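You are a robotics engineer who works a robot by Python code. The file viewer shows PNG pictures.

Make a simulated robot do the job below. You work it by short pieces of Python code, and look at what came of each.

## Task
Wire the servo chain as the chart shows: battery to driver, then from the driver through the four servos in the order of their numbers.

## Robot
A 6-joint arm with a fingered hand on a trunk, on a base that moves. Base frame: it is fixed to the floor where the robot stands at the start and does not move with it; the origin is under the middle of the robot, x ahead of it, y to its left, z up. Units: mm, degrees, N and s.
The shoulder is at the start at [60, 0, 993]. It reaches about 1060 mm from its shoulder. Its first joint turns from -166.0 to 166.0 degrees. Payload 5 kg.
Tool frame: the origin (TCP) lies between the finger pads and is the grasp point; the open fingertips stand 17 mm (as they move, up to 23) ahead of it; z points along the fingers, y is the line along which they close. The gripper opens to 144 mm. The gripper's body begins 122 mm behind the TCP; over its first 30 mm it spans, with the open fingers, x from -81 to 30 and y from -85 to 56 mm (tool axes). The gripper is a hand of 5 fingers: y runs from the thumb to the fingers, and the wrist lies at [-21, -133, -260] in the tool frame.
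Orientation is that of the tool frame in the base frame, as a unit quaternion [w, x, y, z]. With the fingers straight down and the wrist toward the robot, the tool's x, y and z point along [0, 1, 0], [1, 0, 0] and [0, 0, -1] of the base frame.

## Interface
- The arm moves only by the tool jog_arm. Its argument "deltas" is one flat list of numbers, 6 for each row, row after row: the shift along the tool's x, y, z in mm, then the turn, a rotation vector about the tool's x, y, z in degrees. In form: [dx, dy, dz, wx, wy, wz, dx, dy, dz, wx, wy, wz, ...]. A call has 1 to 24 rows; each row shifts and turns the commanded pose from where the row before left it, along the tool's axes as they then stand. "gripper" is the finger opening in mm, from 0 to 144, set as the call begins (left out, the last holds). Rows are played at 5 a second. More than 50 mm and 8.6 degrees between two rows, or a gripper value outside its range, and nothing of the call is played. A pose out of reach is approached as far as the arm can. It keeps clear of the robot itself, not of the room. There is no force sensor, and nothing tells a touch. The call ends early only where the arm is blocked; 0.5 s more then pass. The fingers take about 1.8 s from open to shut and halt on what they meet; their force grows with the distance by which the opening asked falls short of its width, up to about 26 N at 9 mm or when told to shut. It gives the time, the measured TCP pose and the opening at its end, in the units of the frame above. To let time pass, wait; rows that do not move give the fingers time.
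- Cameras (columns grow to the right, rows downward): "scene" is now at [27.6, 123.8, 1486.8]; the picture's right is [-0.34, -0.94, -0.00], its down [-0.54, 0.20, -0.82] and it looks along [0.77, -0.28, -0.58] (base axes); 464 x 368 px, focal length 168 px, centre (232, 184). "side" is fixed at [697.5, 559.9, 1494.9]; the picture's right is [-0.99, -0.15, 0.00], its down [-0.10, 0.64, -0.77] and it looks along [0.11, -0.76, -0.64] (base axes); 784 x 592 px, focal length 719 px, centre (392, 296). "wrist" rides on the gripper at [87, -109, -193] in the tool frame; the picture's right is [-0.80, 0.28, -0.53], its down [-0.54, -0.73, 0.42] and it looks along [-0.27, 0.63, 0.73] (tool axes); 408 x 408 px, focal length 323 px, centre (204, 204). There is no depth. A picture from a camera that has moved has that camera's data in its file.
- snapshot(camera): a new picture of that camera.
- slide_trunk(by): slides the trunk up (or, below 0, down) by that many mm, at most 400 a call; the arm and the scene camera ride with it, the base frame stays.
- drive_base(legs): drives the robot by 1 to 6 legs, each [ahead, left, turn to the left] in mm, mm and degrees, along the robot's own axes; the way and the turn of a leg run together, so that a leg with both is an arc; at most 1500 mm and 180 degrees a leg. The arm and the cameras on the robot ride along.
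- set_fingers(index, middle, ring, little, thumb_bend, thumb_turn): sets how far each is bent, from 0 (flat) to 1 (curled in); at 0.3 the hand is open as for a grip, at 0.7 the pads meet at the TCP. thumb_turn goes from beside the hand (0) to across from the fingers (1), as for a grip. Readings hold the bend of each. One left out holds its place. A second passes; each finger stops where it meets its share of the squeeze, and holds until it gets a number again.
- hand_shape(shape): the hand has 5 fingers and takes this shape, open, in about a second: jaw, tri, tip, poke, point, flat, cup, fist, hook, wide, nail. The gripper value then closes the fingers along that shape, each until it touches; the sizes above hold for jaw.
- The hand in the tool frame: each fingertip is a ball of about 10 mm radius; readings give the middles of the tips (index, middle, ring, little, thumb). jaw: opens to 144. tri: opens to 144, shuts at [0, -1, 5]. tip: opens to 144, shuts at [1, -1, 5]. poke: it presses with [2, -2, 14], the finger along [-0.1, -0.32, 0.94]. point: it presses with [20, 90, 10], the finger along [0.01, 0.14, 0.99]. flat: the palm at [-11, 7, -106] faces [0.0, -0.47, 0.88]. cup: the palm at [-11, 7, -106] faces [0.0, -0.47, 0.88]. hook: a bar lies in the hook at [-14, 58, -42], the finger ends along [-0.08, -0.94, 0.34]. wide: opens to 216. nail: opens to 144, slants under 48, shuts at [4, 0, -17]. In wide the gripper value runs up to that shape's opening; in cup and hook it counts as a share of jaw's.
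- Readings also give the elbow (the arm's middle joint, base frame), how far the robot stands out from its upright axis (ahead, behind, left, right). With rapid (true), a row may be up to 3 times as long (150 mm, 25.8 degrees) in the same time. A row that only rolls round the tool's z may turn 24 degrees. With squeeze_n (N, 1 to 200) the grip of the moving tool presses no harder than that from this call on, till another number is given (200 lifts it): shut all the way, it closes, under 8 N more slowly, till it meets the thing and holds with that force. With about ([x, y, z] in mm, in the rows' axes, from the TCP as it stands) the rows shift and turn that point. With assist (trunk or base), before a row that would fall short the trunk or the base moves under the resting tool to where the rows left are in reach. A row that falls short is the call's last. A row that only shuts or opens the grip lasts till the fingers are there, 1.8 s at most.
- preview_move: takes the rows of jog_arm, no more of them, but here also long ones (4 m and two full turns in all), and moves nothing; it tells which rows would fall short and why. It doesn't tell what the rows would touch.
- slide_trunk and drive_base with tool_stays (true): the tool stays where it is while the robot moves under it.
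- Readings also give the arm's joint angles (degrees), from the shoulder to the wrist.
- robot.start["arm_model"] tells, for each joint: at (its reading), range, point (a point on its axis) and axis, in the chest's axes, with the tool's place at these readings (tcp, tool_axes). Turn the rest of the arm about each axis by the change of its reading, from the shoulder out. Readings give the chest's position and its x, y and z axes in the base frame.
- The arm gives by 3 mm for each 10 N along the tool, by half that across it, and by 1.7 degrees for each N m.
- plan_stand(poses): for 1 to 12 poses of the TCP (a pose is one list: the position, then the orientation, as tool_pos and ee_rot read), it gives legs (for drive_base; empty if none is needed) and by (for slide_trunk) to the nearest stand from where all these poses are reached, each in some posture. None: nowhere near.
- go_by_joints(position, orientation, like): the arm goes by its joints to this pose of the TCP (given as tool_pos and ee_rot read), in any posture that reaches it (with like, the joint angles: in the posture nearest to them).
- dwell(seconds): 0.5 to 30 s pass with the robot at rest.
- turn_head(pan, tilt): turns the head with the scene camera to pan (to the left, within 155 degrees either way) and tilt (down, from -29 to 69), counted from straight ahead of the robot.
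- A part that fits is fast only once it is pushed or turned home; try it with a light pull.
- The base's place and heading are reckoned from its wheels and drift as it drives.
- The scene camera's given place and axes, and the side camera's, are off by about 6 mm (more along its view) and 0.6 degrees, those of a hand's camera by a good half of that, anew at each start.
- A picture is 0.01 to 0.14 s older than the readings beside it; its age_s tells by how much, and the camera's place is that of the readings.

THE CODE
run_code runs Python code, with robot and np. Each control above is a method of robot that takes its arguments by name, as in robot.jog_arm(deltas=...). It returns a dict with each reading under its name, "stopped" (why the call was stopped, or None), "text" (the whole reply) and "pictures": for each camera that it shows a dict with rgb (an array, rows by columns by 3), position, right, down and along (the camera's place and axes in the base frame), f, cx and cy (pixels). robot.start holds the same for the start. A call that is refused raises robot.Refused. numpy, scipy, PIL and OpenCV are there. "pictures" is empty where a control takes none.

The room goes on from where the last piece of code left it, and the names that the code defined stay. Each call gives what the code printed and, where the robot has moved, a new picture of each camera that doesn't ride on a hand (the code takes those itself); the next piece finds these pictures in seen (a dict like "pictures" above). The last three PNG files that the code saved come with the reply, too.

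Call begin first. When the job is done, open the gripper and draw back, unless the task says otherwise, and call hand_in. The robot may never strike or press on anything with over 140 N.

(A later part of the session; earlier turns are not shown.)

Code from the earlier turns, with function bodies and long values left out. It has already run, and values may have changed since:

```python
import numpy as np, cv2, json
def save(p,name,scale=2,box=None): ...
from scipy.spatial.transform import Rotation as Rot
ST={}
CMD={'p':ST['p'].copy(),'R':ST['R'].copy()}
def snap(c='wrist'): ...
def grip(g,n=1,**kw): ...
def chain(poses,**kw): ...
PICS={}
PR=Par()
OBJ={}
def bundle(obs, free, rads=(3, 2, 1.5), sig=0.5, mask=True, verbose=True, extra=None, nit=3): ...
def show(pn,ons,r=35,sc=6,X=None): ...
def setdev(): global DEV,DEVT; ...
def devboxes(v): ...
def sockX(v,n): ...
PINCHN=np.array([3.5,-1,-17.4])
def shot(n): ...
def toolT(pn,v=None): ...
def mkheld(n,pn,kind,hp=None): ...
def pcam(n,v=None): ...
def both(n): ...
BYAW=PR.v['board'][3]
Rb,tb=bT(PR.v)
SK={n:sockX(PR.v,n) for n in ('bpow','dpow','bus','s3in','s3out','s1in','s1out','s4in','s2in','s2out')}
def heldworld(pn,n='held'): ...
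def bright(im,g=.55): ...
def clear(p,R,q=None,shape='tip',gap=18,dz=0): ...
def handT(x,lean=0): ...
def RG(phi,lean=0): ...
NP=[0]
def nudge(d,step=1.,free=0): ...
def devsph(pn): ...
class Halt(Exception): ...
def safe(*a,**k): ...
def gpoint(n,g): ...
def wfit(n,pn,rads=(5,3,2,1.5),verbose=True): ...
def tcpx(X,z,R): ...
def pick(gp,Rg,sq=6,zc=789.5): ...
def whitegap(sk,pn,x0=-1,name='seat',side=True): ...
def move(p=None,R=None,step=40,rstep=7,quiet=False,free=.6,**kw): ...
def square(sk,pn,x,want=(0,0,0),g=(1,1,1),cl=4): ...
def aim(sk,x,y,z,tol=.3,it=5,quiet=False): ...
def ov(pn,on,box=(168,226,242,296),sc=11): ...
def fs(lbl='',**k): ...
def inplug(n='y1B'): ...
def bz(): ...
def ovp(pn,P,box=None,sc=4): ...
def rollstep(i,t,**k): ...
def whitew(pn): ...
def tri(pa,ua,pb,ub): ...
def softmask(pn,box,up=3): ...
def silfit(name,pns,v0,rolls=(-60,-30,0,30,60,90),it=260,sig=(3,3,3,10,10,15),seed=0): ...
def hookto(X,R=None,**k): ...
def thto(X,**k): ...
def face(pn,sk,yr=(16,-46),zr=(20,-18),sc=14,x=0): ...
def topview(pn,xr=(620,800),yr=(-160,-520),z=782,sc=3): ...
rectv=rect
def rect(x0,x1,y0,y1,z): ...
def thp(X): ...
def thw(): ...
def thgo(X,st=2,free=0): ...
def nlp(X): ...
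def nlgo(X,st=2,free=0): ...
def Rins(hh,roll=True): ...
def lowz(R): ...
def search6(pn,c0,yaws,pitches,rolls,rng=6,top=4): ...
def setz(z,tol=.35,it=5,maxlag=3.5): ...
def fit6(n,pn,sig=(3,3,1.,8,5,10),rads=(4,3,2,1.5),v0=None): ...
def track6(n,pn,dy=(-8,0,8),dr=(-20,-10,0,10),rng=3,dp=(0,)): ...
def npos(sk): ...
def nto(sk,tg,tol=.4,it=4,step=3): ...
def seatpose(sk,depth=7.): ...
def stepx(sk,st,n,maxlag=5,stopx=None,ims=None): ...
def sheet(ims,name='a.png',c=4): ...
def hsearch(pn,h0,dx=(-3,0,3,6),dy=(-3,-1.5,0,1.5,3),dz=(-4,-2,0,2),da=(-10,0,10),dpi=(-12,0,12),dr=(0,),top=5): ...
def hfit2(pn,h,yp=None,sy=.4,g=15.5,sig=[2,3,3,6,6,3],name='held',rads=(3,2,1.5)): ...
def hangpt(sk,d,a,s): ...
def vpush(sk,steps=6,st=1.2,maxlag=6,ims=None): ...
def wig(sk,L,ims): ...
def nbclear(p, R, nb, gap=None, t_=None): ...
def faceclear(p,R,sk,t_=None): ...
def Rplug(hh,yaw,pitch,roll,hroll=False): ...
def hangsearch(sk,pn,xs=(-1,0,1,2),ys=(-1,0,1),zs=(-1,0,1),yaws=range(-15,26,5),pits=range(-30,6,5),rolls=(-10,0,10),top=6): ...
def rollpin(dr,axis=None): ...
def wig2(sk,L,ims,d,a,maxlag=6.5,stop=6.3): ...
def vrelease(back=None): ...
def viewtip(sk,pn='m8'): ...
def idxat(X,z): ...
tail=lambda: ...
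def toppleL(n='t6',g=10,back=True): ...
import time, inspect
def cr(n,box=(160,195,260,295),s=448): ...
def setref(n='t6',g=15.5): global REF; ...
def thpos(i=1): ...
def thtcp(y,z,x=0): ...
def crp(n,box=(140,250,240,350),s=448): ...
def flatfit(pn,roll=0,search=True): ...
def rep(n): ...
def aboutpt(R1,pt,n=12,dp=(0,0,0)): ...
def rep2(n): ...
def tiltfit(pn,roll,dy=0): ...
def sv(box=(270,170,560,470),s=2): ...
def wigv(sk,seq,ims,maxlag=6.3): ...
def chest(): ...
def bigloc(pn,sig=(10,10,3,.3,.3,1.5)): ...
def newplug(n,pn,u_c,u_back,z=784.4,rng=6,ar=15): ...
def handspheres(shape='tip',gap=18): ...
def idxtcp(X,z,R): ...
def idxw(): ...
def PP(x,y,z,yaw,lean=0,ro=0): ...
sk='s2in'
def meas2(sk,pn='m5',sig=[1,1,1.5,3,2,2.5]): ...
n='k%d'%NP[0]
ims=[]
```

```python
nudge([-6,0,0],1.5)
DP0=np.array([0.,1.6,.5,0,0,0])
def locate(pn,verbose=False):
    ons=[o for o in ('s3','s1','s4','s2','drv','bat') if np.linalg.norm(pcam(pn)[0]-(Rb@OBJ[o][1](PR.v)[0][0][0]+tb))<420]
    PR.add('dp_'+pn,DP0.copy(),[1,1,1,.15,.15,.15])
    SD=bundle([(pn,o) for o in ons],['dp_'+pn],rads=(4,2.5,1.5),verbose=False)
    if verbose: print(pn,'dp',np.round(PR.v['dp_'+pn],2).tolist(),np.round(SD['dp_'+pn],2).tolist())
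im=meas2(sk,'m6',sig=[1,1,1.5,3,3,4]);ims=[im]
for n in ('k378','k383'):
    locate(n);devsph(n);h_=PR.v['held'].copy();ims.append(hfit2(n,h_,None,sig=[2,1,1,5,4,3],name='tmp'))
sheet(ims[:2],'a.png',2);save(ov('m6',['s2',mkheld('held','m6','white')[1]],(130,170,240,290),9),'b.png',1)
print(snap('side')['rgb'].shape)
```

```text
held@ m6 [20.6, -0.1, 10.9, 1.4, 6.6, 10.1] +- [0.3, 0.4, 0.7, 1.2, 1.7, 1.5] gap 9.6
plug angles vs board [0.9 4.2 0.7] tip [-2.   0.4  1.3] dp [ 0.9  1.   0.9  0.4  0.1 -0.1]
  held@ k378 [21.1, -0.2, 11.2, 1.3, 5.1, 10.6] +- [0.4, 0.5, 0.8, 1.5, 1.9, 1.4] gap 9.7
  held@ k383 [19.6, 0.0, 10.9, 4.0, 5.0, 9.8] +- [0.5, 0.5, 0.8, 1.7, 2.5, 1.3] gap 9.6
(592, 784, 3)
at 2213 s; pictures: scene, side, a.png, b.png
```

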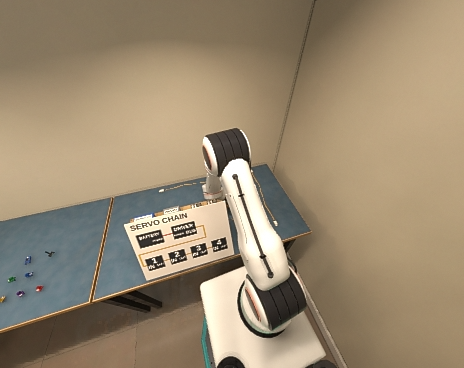

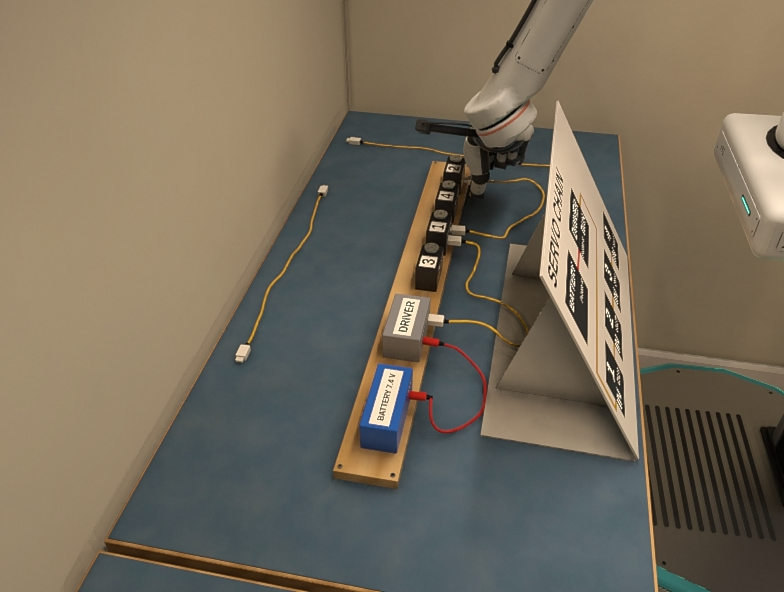

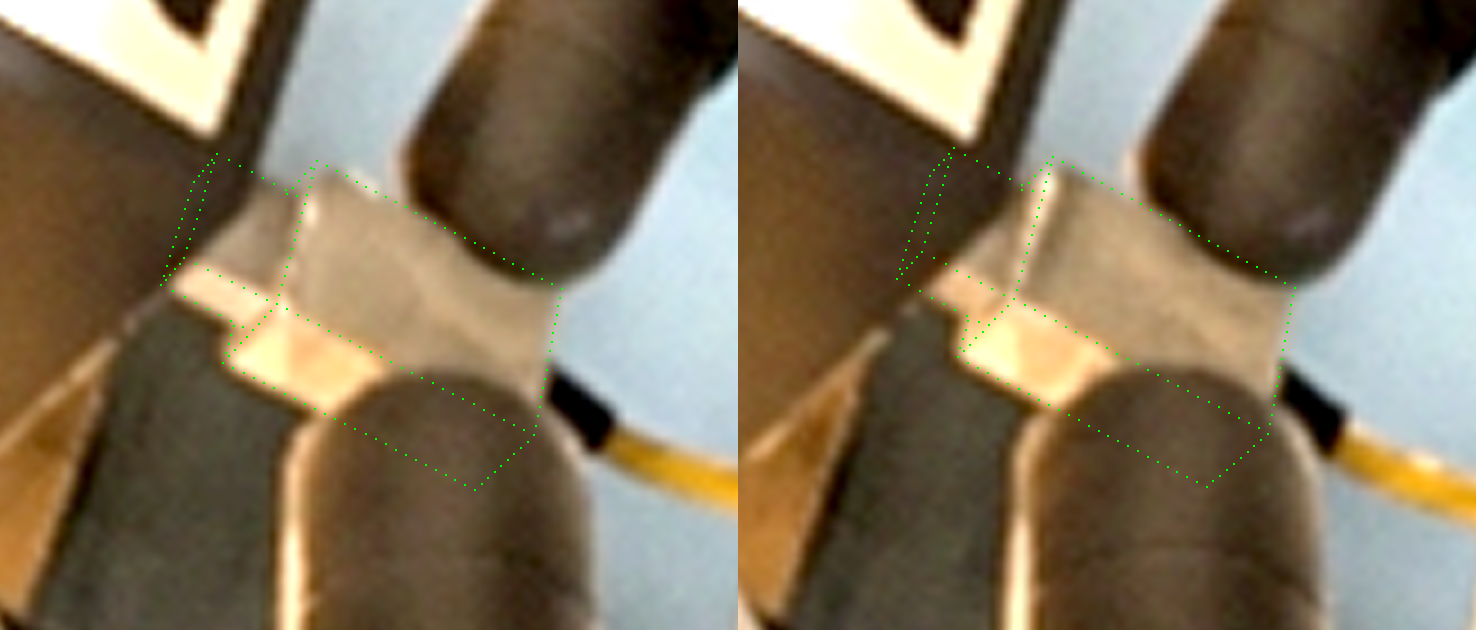

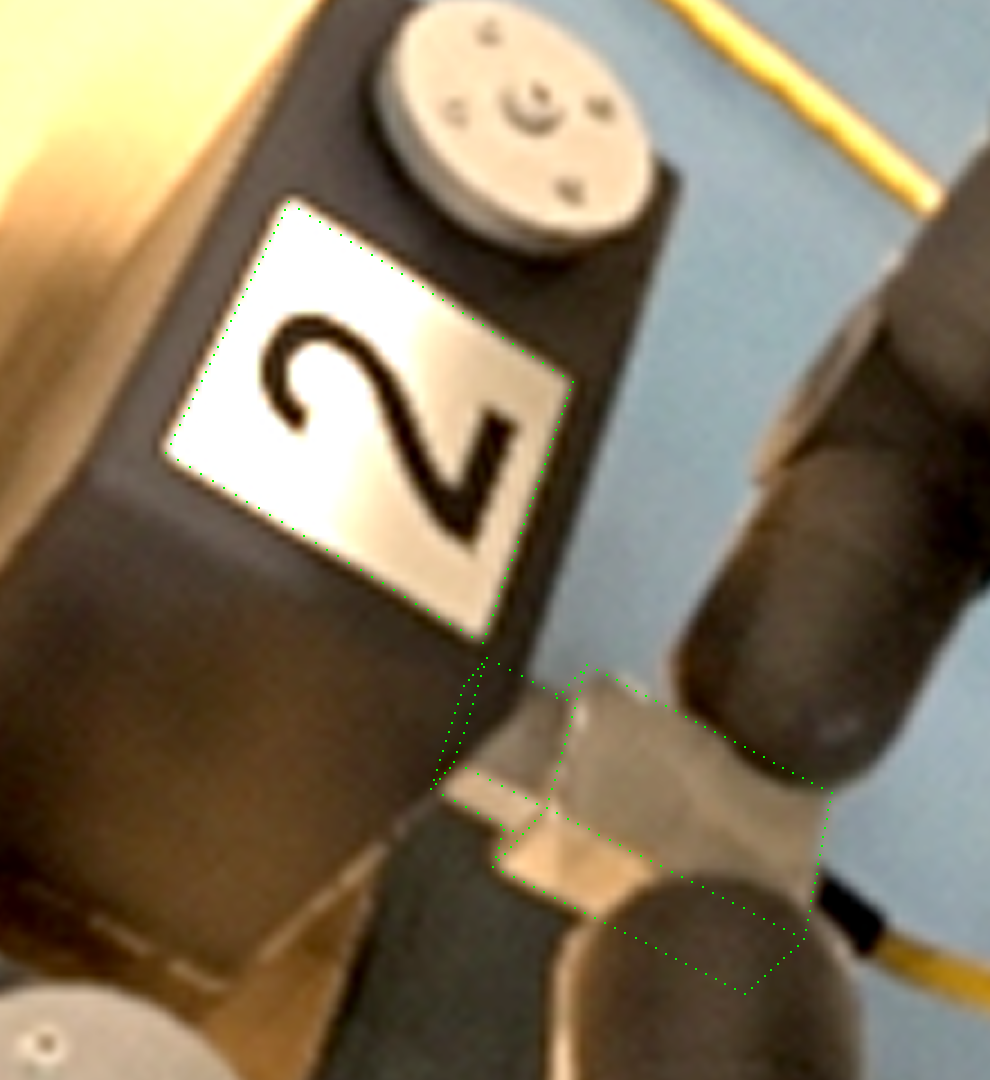

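```python
from scipy.optimize import brentq
def rdist(c,y,z,th):
    d=np.array(c)-[y,z];t=np.radians(th);u=np.array([d[0]*np.cos(t)+d[1]*np.sin(t),-d[0]*np.sin(t)+d[1]*np.cos(t)])
    return np.linalg.norm(np.maximum(np.abs(u)-[7.1,4.4],0))
def ycen(z,th,s=15.4):
    f=lambda y:rdist((s,18.2),y,z,th)-rdist((-s,16.3),y,z,th);y=brentq(f,-5,5);return y,rdist((s,18.2),y,z,th)
y00=ycen(11.3,0)[0]
for th in (-30,-20,-10,-5,0,5,10): print(th,[np.round([ycen(z,th)[0]-y00-.5,ycen(z,th)[1]],2).tolist() for z in (10,11.3,12.5,14)])
def hfit3(pn,h,sy=.35,sig=[1,1,1.5,3,2,2.5],name='held',rads=(3,2,1.5)):
    PR.add(name,h,sig);o=mkheld(name,pn,'white');s=PICS[pn]['gap']/2+10.7
    def con():
        v=PR.v[name];g=v[0]-3.5;y=v[1]-g*np.sin(np.radians(v[3]));z=v[2]+g*np.sin(np.radians(v[4]))
        return np.array([(y-(ycen(z,v[5],s)[0]-y00-.5))/sy])
    SD=bundle([o],[name],rads=rads,verbose=False,extra=[(con,[name],False)])
    print('  held@',pn,np.round(PR.v[name],1).tolist(),'+-',np.round(SD[name],1).tolist(),'gap',PICS[pn]['gap'])
    return ov(pn,[o[1]],(160,226,242,296),9)
hc=PR.v['held'].copy()
for n in ('m5','m6'):
    for it in range(3): im=hfit3(n,hc if it==0 else PR.v['held'].copy(),sig=[2,2,2.5,3,3,3])
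    R_,t_=heldworld(n);print(n,np.round(Rot.from_matrix(Rb.T@R_).as_euler('ZYX',degrees=True),1),'tip',np.round(Rb.T@(t_+R_[:,0]*7-SK[sk]),1))
sheet([im],'a.png',1)
```

```text
-30 [[0.14, 10.09], [-0.08, 9.26], [-0.21, 8.54], [-0.36, 7.8]]
-20 [[-0.57, 9.63], [-0.78, 8.98], [-0.91, 8.46], [-0.95, 7.9]]
-10 [[-0.66, 9.18], [-0.89, 8.73], [-1.01, 8.39], [-1.05, 8.1]]
-5 [[-0.52, 8.96], [-0.75, 8.61], [-0.88, 8.37], [-0.92, 8.2]]
0 [[-0.35, 8.83], [-0.5, 8.5], [-0.63, 8.35], [-0.68, 8.3]]
5 [[-0.18, 8.81], [-0.23, 8.48], [-0.28, 8.34], [-0.39, 8.32]]
10 [[-0.01, 8.9], [0.03, 8.57], [0.02, 8.37], [-0.12, 8.24]]
  held@ m5 [20.9, 0.1, 11.8, 0.3, 5.3, 10.8] +- [0.3, 0.4, 0.6, 0.9, 1.3, 1.6] gap 9.7
  held@ m5 [20.9, 0.1, 11.9, 0.2, 4.9, 10.9] +- [0.3, 0.4, 0.6, 0.9, 1.3, 1.6] gap 9.7
  held@ m5 [20.9, 0.1, 11.9, 0.3, 4.8, 11.0] +- [0.3, 0.4, 0.6, 0.9, 1.3, 1.6] gap 9.7
m5 [-0.2  4.   5.5] tip [-9.2  2.6  1.8]
  held@ m6 [20.9, 0.3, 11.6, 1.5, 6.7, 10.0] +- [0.3, 0.4, 0.7, 1.2, 1.6, 1.4] gap 9.6
  held@ m6 [21.0, 0.4, 11.7, 1.5, 6.5, 10.3] +- [0.3, 0.4, 0.7, 1.2, 1.6, 1.4] gap 9.6
  held@ m6 [21.0, 0.4, 11.8, 1.7, 6.4, 10.2] +- [0.3, 0.4, 0.7, 1.2, 1.6, 1.4] gap 9.6
m6 [1.3 4.1 0.7] tip [-1.6  1.2  2.1]
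at 2213 s; pictures: a.png
```

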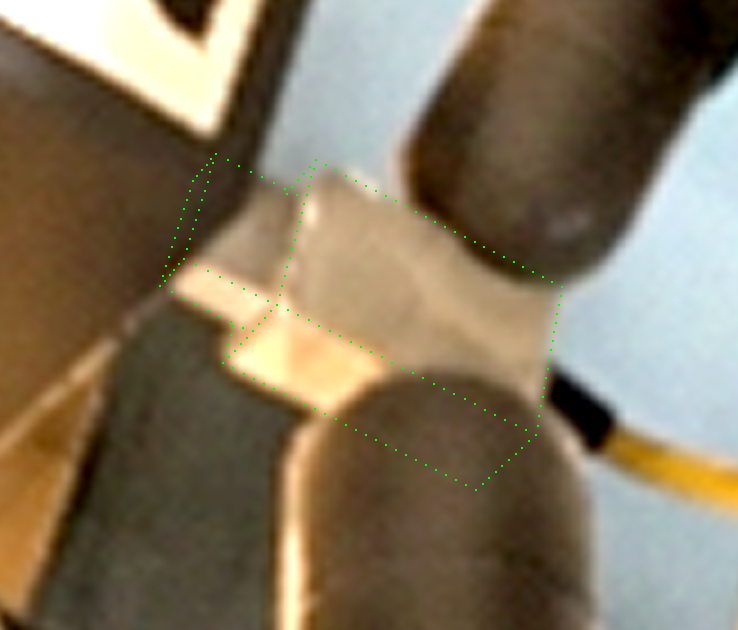

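```python
PR.v['held'][:]=[20.95,.25,11.8,1.,5.7,10.4]
def feed2(sk,y,z,n=7,st=1.,maxlag=2.4,ims=None):
    cy=cz=0
    for i in range(n):
        nudge([st,cy,cz],1);pn,q=npos(sk);lag=Rb.T@(ST['p']-CMD['p']);R,t=heldworld(pn);h=Rb.T@(t+R[:,0]*7-SK[sk])
        print(pn,'pinch',np.round(q,1),'tip',np.round(h,1),'lag',np.round(lag,1),'gap',ST['r']['finger_gap'])
        if ims is not None: ims.append(rectv(pn,sk))
        cy,cz=(np.clip(.6*(y-h[1]),-.5,.5),np.clip(.6*(z-h[2]),-.5,.5)) if h[0]<1.5 else (0,0)
        if -lag[0]>maxlag: break
aim(sk,-1.8,.1,.2,tol=.35)
ims=[];feed2(sk,.1,.2,ims=ims);sheet(ims,'a.png',4)
```

```text
aim [-1.6  0.   0.3] tries 2 lag [-1.8  0.5  0.9]
k387 pinch [-25.2   1.4   5.6] tip [-0.5  0.   0.5] lag [-0.8  0.2  0.9] gap 9.6
k388 pinch [-24.5   0.8   5. ] tip [ 0.1 -0.5 -0.1] lag [-0.2  1.   1. ] gap 9.6
k389 pinch [-23.8   1.1   5. ] tip [ 0.9 -0.2 -0.1] lag [-1.9  0.1 -0.1] gap 9.6
k390 pinch [-22.9   1.7   5.5] tip [1.8 0.3 0.5] lag [-2.6  0.3  1.8] gap 9.7
at 2216 s; pictures: scene, side, a.png
```

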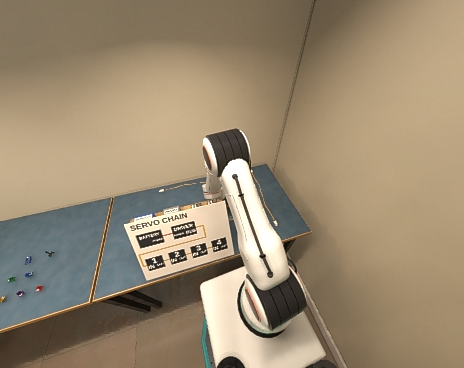

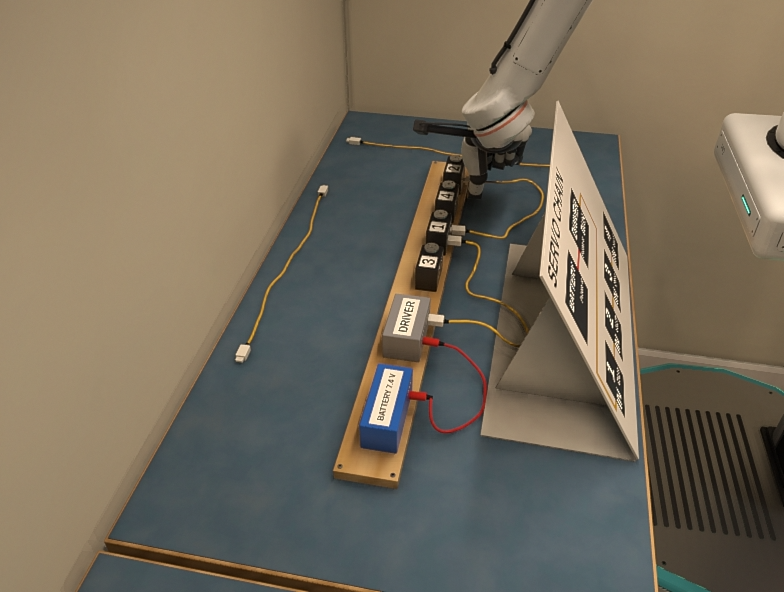

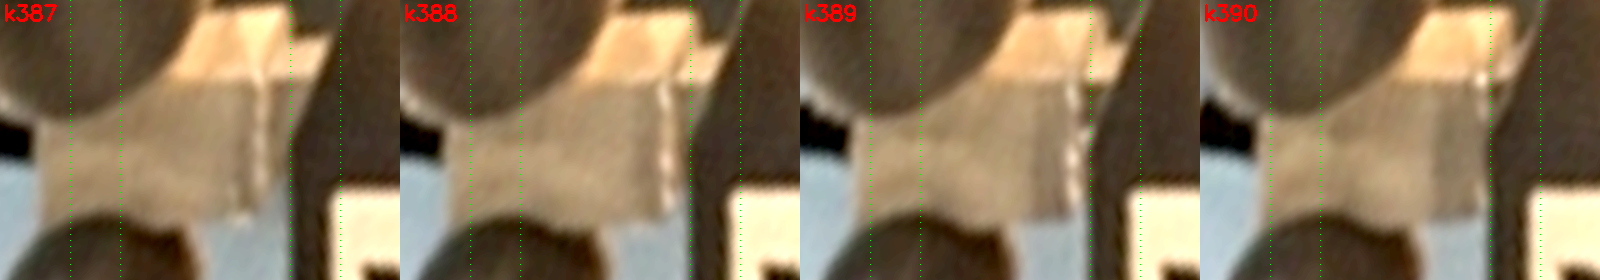

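```python
ims=[]
wigv(sk,[[.9,-.2,-.3],[.9,0,0]],ims,maxlag=4);sheet(ims,'a.png',2)
```

```text
k391 [0.9, -0.2, -0.3] pinch [-22.5   1.6   5. ] lag [-2.7  0.1  1.4] gap 9.9
k392 [0.9, 0, 0] pinch [-22.4   1.6   5.2] lag [-3.1 -0.1  1.8] gap 9.9
at 2216 s; pictures: scene, side, a.png
```

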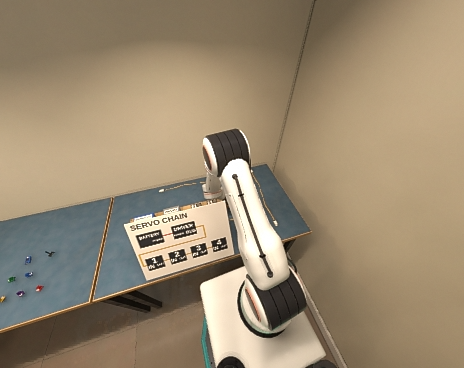

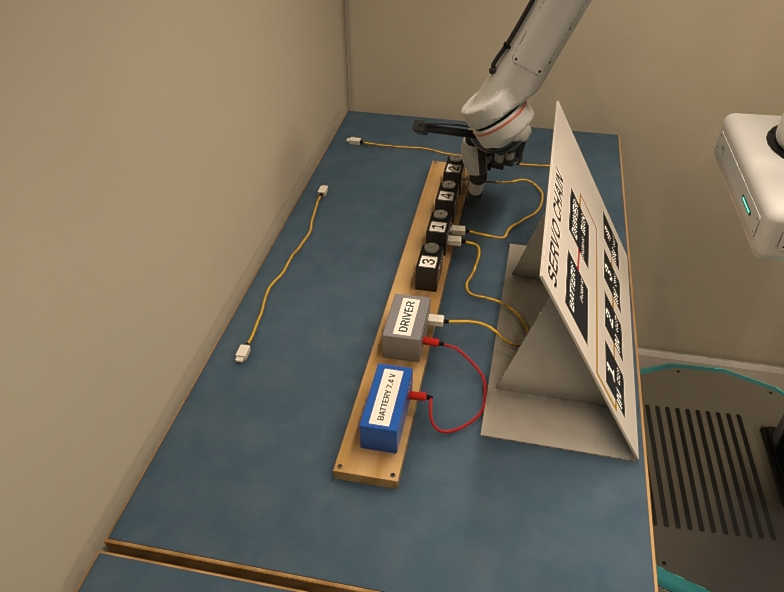

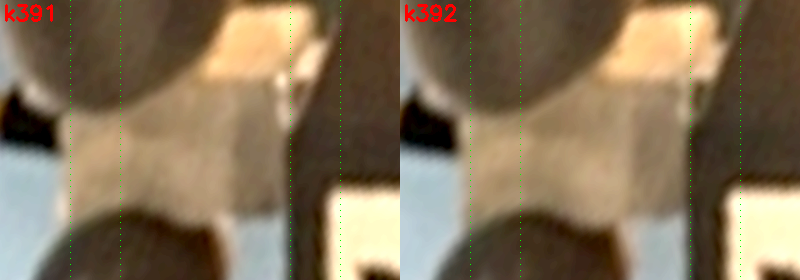

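```python
hq=PR.v['held'].copy();devsph('k392');hfit3('k392',hq,sig=[2,1,1.5,4,4,3],name='tmp')
Rt,t=toolT('k392');Rh,th=handT(PR.v['tmp']);R_=Rt@Rh;t_=Rt@th+t
print('angles',np.round(Rot.from_matrix(Rb.T@R_).as_euler('ZYX',degrees=True),1),'tip',np.round(Rb.T@(t_+R_[:,0]*7-SK[sk]),1))
grip(0,n=2,squeeze_n=14);ims=[]
wigv(sk,[[1.1,0,0],[1.1,-.3,0],[.8,0,-.6],[.8,0,0]],ims,maxlag=5.2);sheet(ims,'a.png',4)
```

```text
held@ k392 [20.6, 0.4, 12.5, 1.9, 4.6, 9.4] +- [0.4, 0.5, 0.7, 1.6, 2.7, 1.5] gap 9.9
angles [ 1.8  2.4 -0.2] tip [1.9 0.6 1. ]
k393 [1.1, 0, 0] pinch [-22.    1.3   5.3] lag [-2.7 -0.1  1.6] gap 9.4
k394 [1.1, -0.3, 0] pinch [-21.5   0.7   5. ] lag [-4.6  0.2  0.8] gap 9.4
k395 [0.8, 0, -0.6] pinch [-21.5   0.7   5.1] lag [-5.3  0.3  1.5] gap 9.4
at 2219 s; pictures: scene, side, a.png
```

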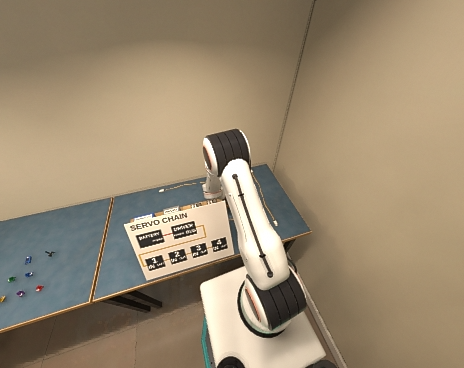

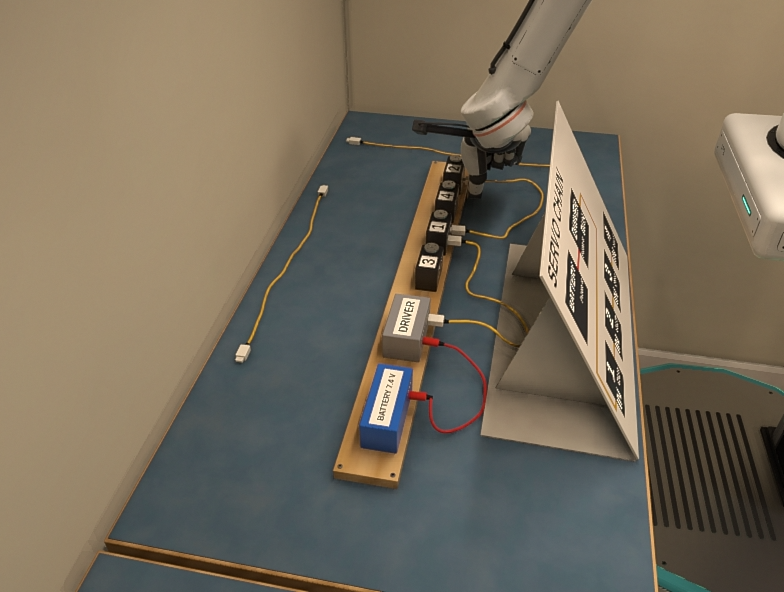

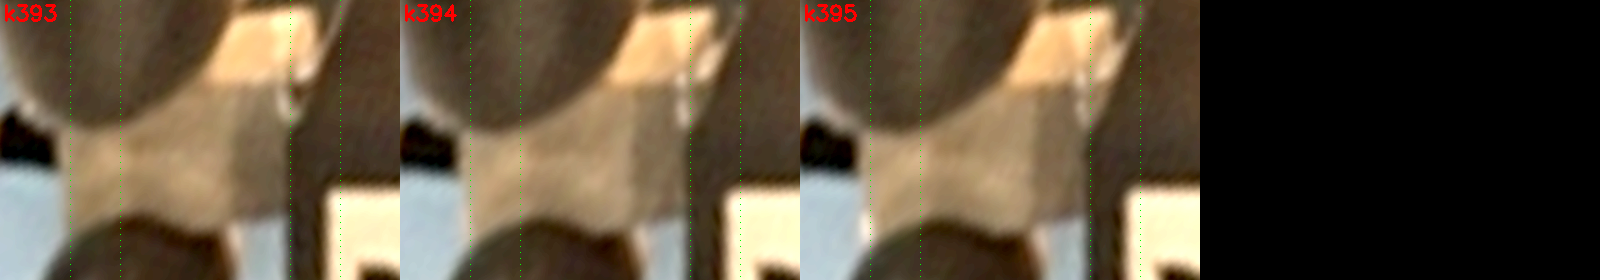

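```python
ims=[]
wigv(sk,[[0,1.2,0],[0,.3,-1.3],[.4,.5,-.7],[0,0,1.5],[0,-1.2,1.2],[0,0,1.]],ims,maxlag=6.8);sheet(ims,'a.png',3)
```

```text
k396 [0, 1.2, 0] pinch [-21.2   1.    4.8] lag [-5.  -0.6  1.4] gap 9.4
k397 [0, 0.3, -1.3] pinch [-21.2   1.4   4.1] lag [-5.6 -1.8  1.6] gap 9.4
k398 [0.4, 0.5, -0.7] pinch [-20.7   2.    3.1] lag [-5.5 -0.1  1. ] gap 9.5
k399 [0, 0, 1.5] pinch [-20.6   2.3   3.7] lag [-4.8 -0.6  1.4] gap 9.5
k400 [0, -1.2, 1.2] pinch [-20.2   1.7   5. ] lag [-4.1 -0.5  1. ] gap 9.5
k401 [0, 0, 1.0] pinch [-20.2   1.7   5.6] lag [-3.9  1.1 -0.1] gap 9.4
at 2222 s; pictures: scene, side, a.png
```

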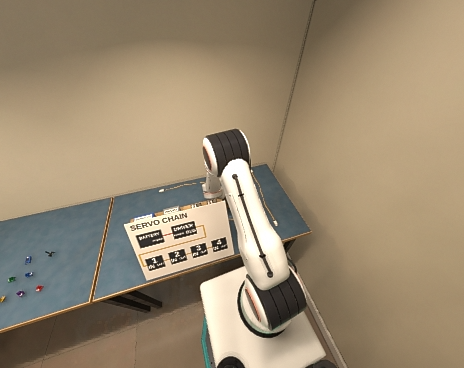

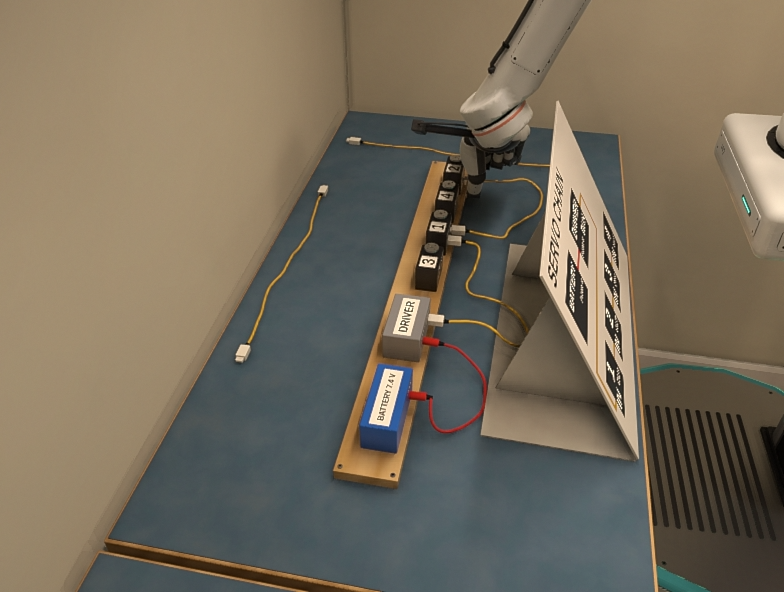

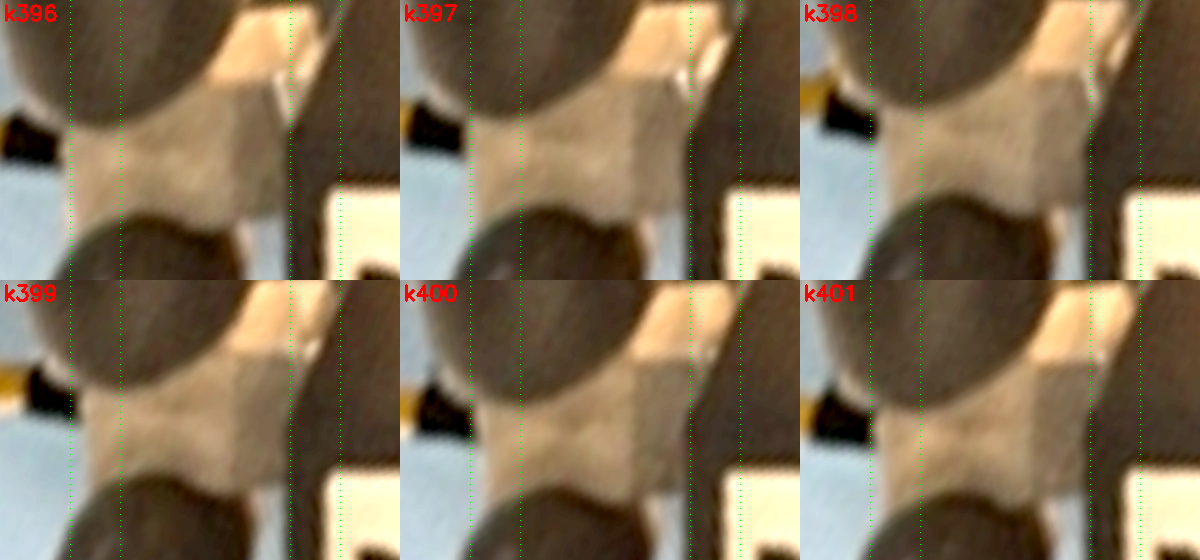

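```python
ims=[]
wigv(sk,[[1.2,0,0],[.9,0,-1.0],[.8,.5,-.6],[.8,0,1.0],[.8,-.6,.5]],ims,maxlag=6.5);sheet(ims,'a.png',3)
```

```text
k402 [1.2, 0, 0] pinch [-19.9   1.5   5.6] lag [-4.9  0.8 -0.3] gap 9.4
k403 [0.9, 0, -1.0] pinch [-19.7   1.8   5.5] lag [-5.6  1.1  0.7] gap 9.4
k404 [0.8, 0.5, -0.6] pinch [-18.8   1.7   4.7] lag [-5.7 -0.1  0.8] gap 9.4
k405 [0.8, 0, 1.0] pinch [-18.4   1.6   5.5] lag [-6.6 -0.2  2.7] gap 9.4
at 2225 s; pictures: scene, side, a.png
```

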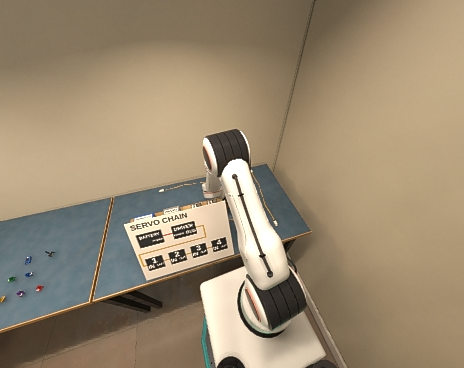

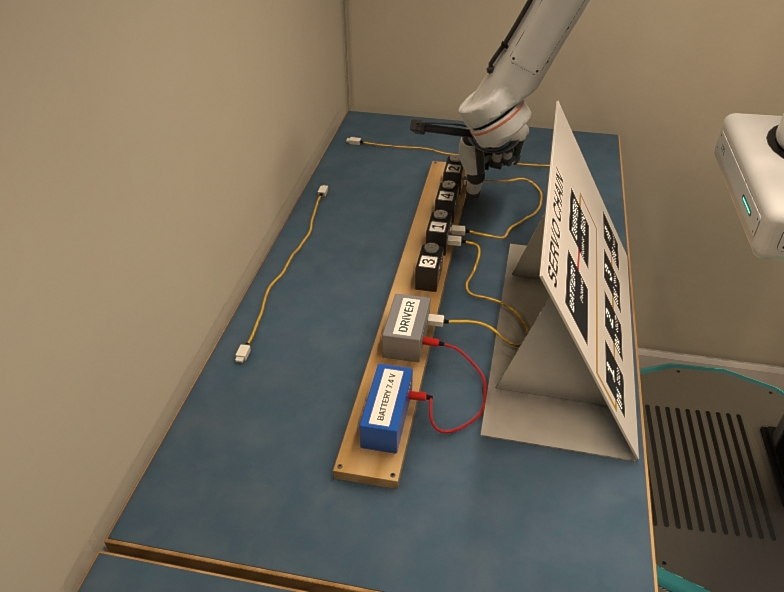

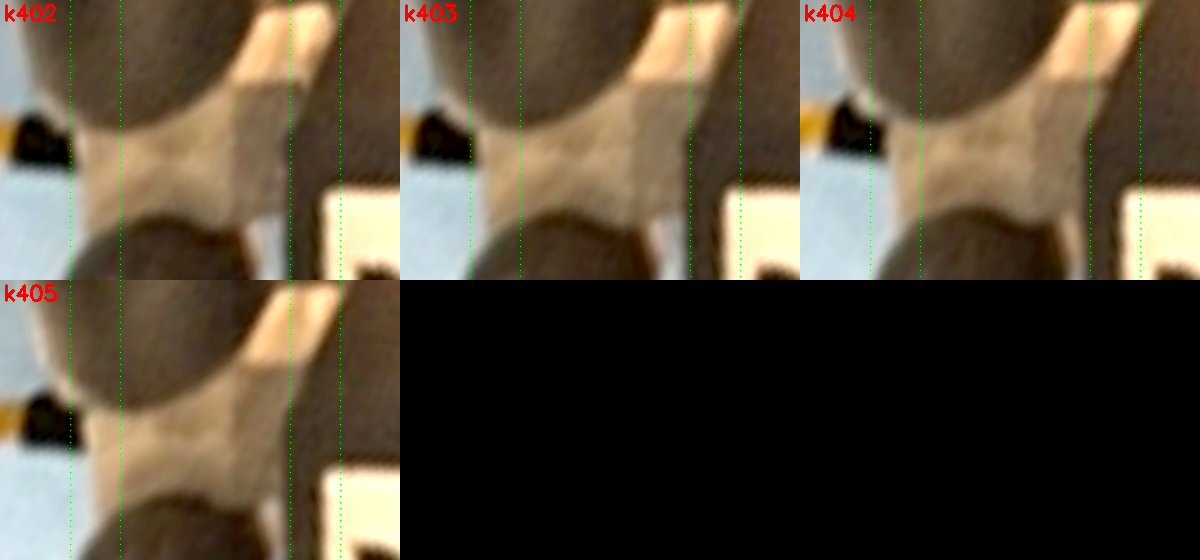

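```python
ims=[]
wigv(sk,[[0,1.0,-1.2],[0,.7,-1.0],[0,0,1.4],[.5,-.5,.6]],ims,maxlag=7.3);sheet(ims,'a.png',4)
```

```text
k406 [0, 1.0, -1.2] pinch [-16.6   2.7   4.9] lag [-4.6 -1.3  1.6] gap 9.4
k407 [0, 0.7, -1.0] pinch [-16.2   3.2   4.5] lag [-4.2 -1.6  2.2] gap 9.4
k408 [0, 0, 1.4] pinch [-16.    3.2   4.5] lag [-3.5  0.2  1.2] gap 9.4
k409 [0.5, -0.5, 0.6] pinch [-15.9   3.3   5. ] lag [-4.5  0.5  0.8] gap 9.2
at 2227 s; pictures: scene, side, a.png
```

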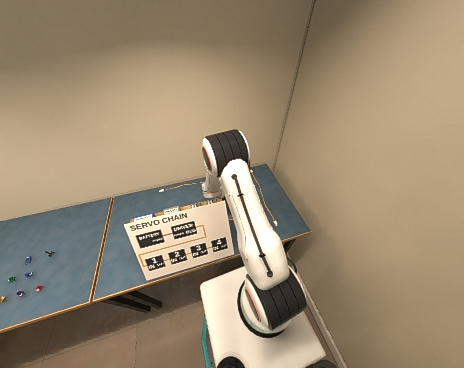

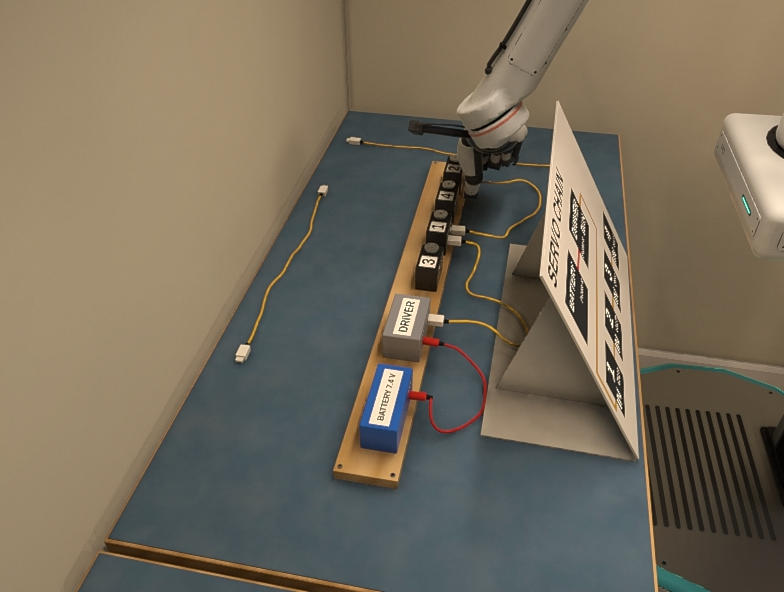

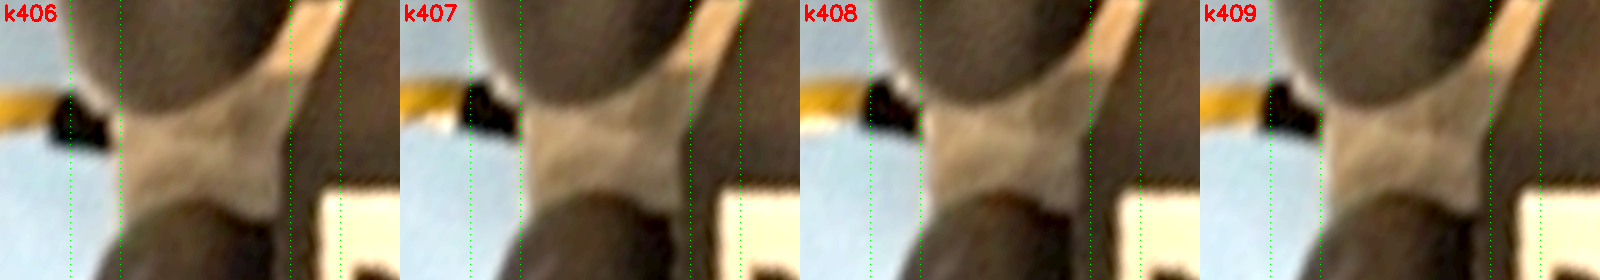

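```python
ims=[]
wigv(sk,[[0,-1.2,.3],[-4.3,0,.3]],ims);grip(21,n=2)
nudge([0,0,12],4)
R=RG(BYAW,2);safe([(SK[sk]+Rb@[-22,0,36]-R@PINCHN,R),(SK[sk]+Rb@[-44,0,38]-R@PINCHN,R)],cl=1,step=6,rstep=2,verbose=True)
both('m8');locate('m8');d_,im2=whitegap(sk,'m8',-.5);sheet(im2[:1],'a.png',1)
```

```text
k410 [0, -1.2, 0.3] pinch [-15.8   3.1   5.2] lag [-4.5  1.6  0.4] gap 9.2
k411 [-4.3, 0, 0.3] pinch [-17.1   2.4   5.4] lag [-1.5  2.   0.4] gap 8.6
{'chart': 33, 'dev': 7, 'table': 51, 'wall': 196, 'rwall': 235, 'jump': 8, 'err': np.float64(0.0), 'j6': 57} [  0.7  38.2   0.  110.8 -68.   57.  118.6]
{'chart': 34, 'dev': 35, 'table': 65, 'wall': 218, 'rwall': 235, 'jump': 4, 'err': np.float64(0.0), 'j6': 56} [  0.6  35.8   0.  115.1 -68.9  55.7 121.1]
at [ 686.4 -584.3  839.1] err [-1.2  1.1  0.8] [-0.2  0.1  0.3] gap 21.5 J [0.3, 35.6, 0.0, 115.3, -69.0, 55.9, 121.1]
   s2in shoulder [0.35, -0.05, 0.03] yaw,pitch,roll [0.3, -0.0, 1.9]
at 2235 s; pictures: scene, side, a.png
```

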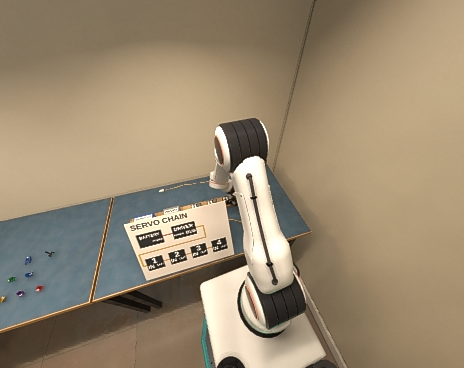

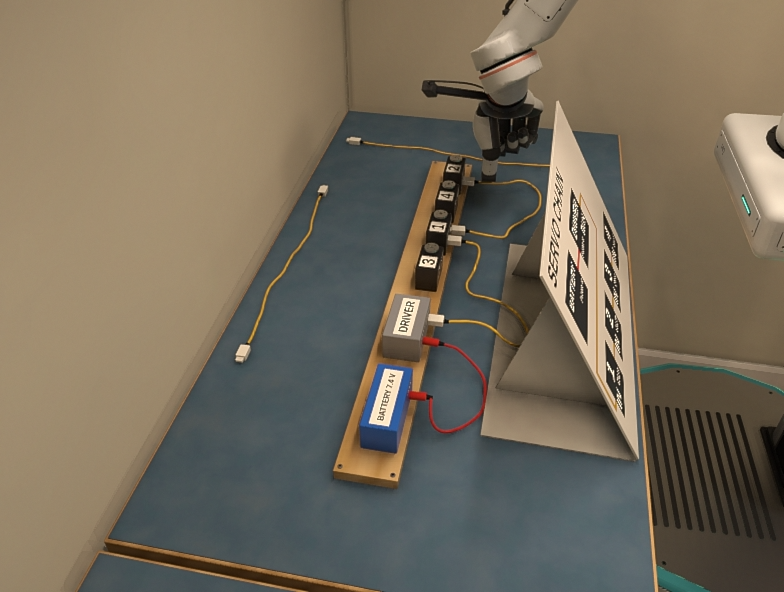

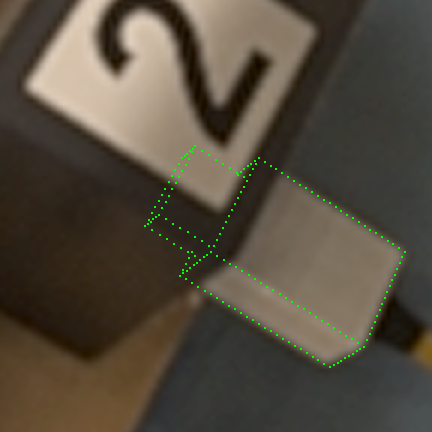

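```python
safe([(CMD['p']+[10,-10,60],RG(BYAW,5)),PP(680,-690,930,-3,0,0),PP(520,-725,900,-6,0,0)],cl=10,step=15,rstep=4)
shot('v1');save(bright(PICS['v1']['rgb'],.8),'a.png',2)
```

```text
at [ 515.7 -725.3  881.9] err [-0.7  0.3 -0.7] [ 0.2 -0.1  0.2] gap 21.5 J [25.7, 15.7, 0.0, 141.1, -88.3, 40.7, 130.1]
at 2242 s; pictures: scene, side, a.png
```

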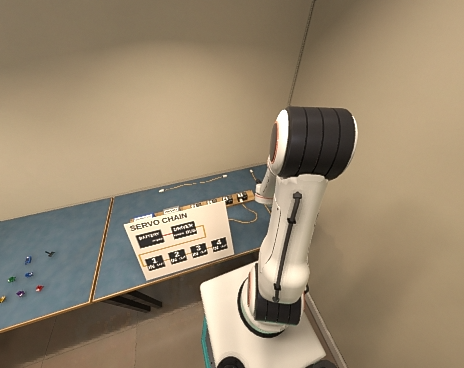

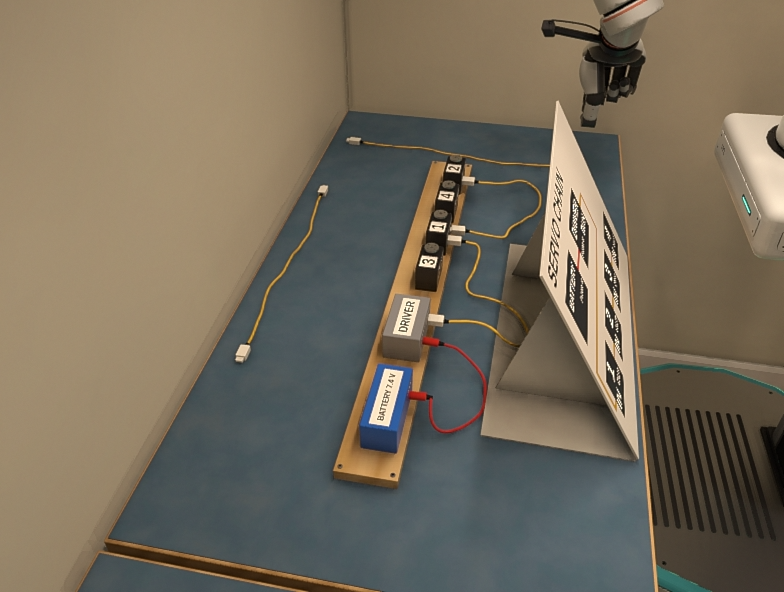

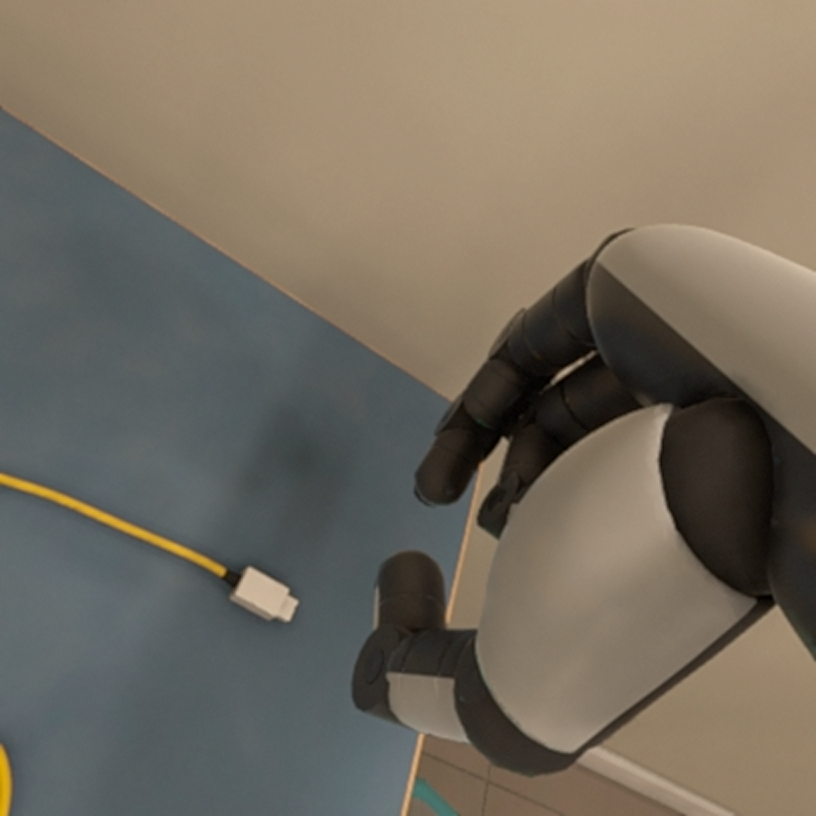

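```python
im=newplug('y4B','v1',(131,296),(116,289));hd=PR.v['y4B'][3];gp=gpoint('y4B',12)
path=[PP(gp[0],gp[1],800,hd-180),PP(500,-690,800,-12),PP(475,-640,800,-18),PP(470,-600,800,-20)]
for m,q in chain(path): print(m,np.round(q))
both('v2');save(topview('Sv2',(420,1040),(-400,-860),782,2),'a.png',1)
```

```text
search [ 522.6 -720.7  784.4  175.4    0.     0. ] 597.0
  y4B @ v1 [ 523.7 -720.   784.4  173.4   -0.     0. ]
{'chart': 106, 'dev': 144, 'table': 10, 'wall': 366, 'rwall': 86, 'jump': 5, 'err': np.float64(0.0), 'j6': 40} [  24.   36.    0.  134. -105.   41.  153.]
{'chart': 91, 'dev': 152, 'table': 10, 'wall': 380, 'rwall': 105, 'jump': 3, 'err': np.float64(0.0), 'j6': 42} [  20.   34.    0.  140. -101.   42.  159.]
{'chart': 65, 'dev': 165, 'table': 10, 'wall': 399, 'rwall': 136, 'jump': 4, 'err': np.float64(0.0), 'j6': 43} [ 12.  33.   0. 143. -91.  43. 163.]
{'chart': 44, 'dev': 175, 'table': 10, 'wall': 413, 'rwall': 190, 'jump': 4, 'err': np.float64(0.0), 'j6': 44} [  4.  33.   0. 144. -83.  44. 165.]
at 2242 s; pictures: a.png
```

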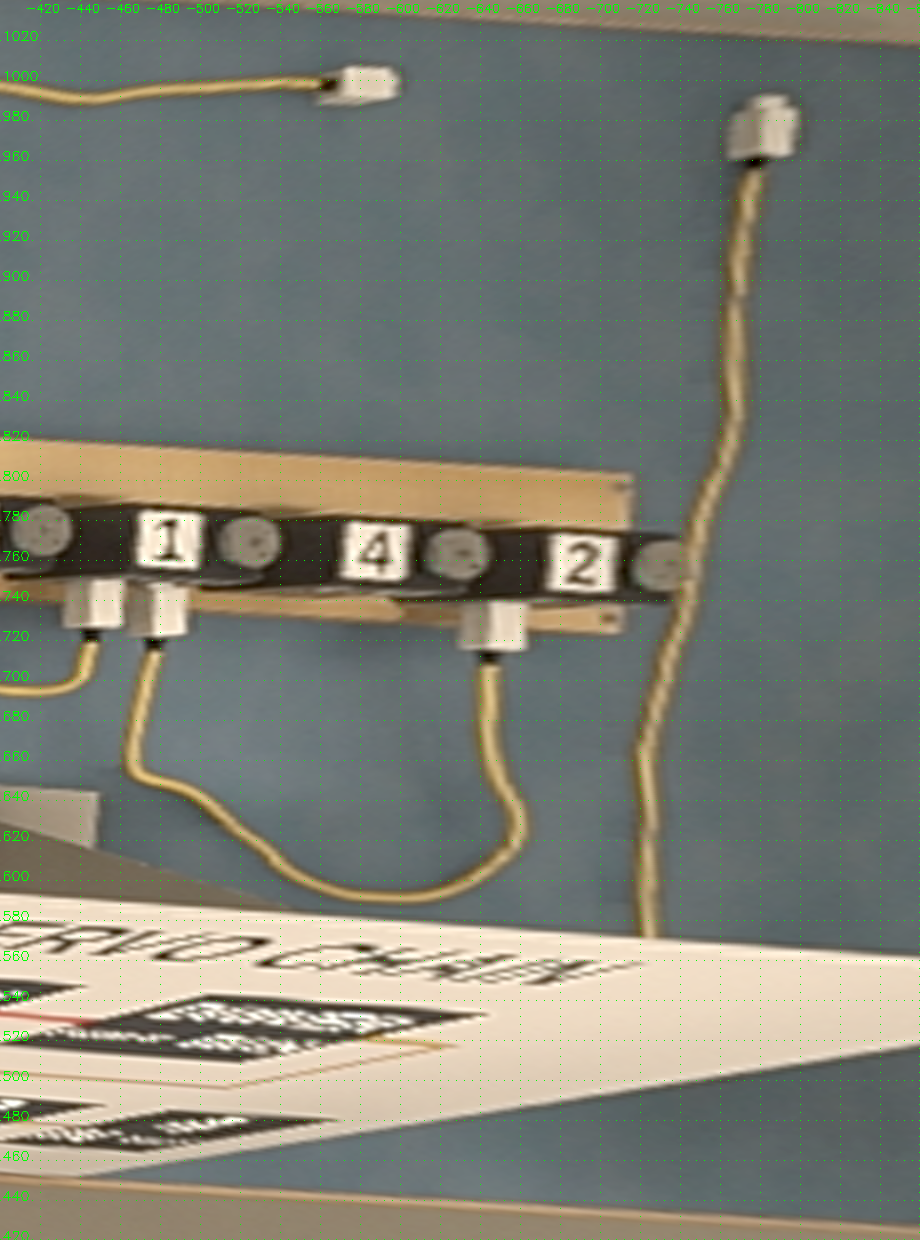

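```python
grip(25,n=2,squeeze_n=6);R=RG(hd-180)
safe([(tcpx(gp+[-5,0,0],812,R),R)],cl=8,step=15,rstep=3);shot('w1');wfit('y4B','w1')
pick(gpoint('y4B',12),RG(PR.v['y4B'][3]-180),sq=6,zc=788.8)
move(CMD['p']+[0,0,7],step=3,quiet=True,free=0);shot('g1');im=crp('g1',(160,220,260,320),400)
safe([PP(500,-690,798,-12),PP(472,-640,798,-18),PP(464,-618,798,-20)],cl=5,step=6,rstep=2)
both('v2');save(topview('Sv2',(560,1040),(-560,-860),782,2),'a.png',1);sheet([im],'b.png',1)
```

```text
at [ 527.  -721.9  793.9] err [-0.   0.  -0.7] [ 0.   0.3 -0.2] gap 23.8 J [23.9, 33.2, 0.0, 135.9, -102.8, 40.7, 150.7]
  y4B @ w1 [ 522.8 -720.7  784.4  173.6   -0.    -0. ]
ball z 791.1 791.0 gap 12.3 [[3.9, 15.1, -17.3], [3.9, -16.9, -18.2]]
at [ 460.6 -618.4  779.6] err [ 0.2 -0.7 -1. ] [ 0.2 -0.3 -0. ] gap 11.7 J [8.0, 33.2, 0.0, 145.2, -87.6, 43.1, 166.6]
at 2255 s; pictures: scene, side, a.png, b.png
```

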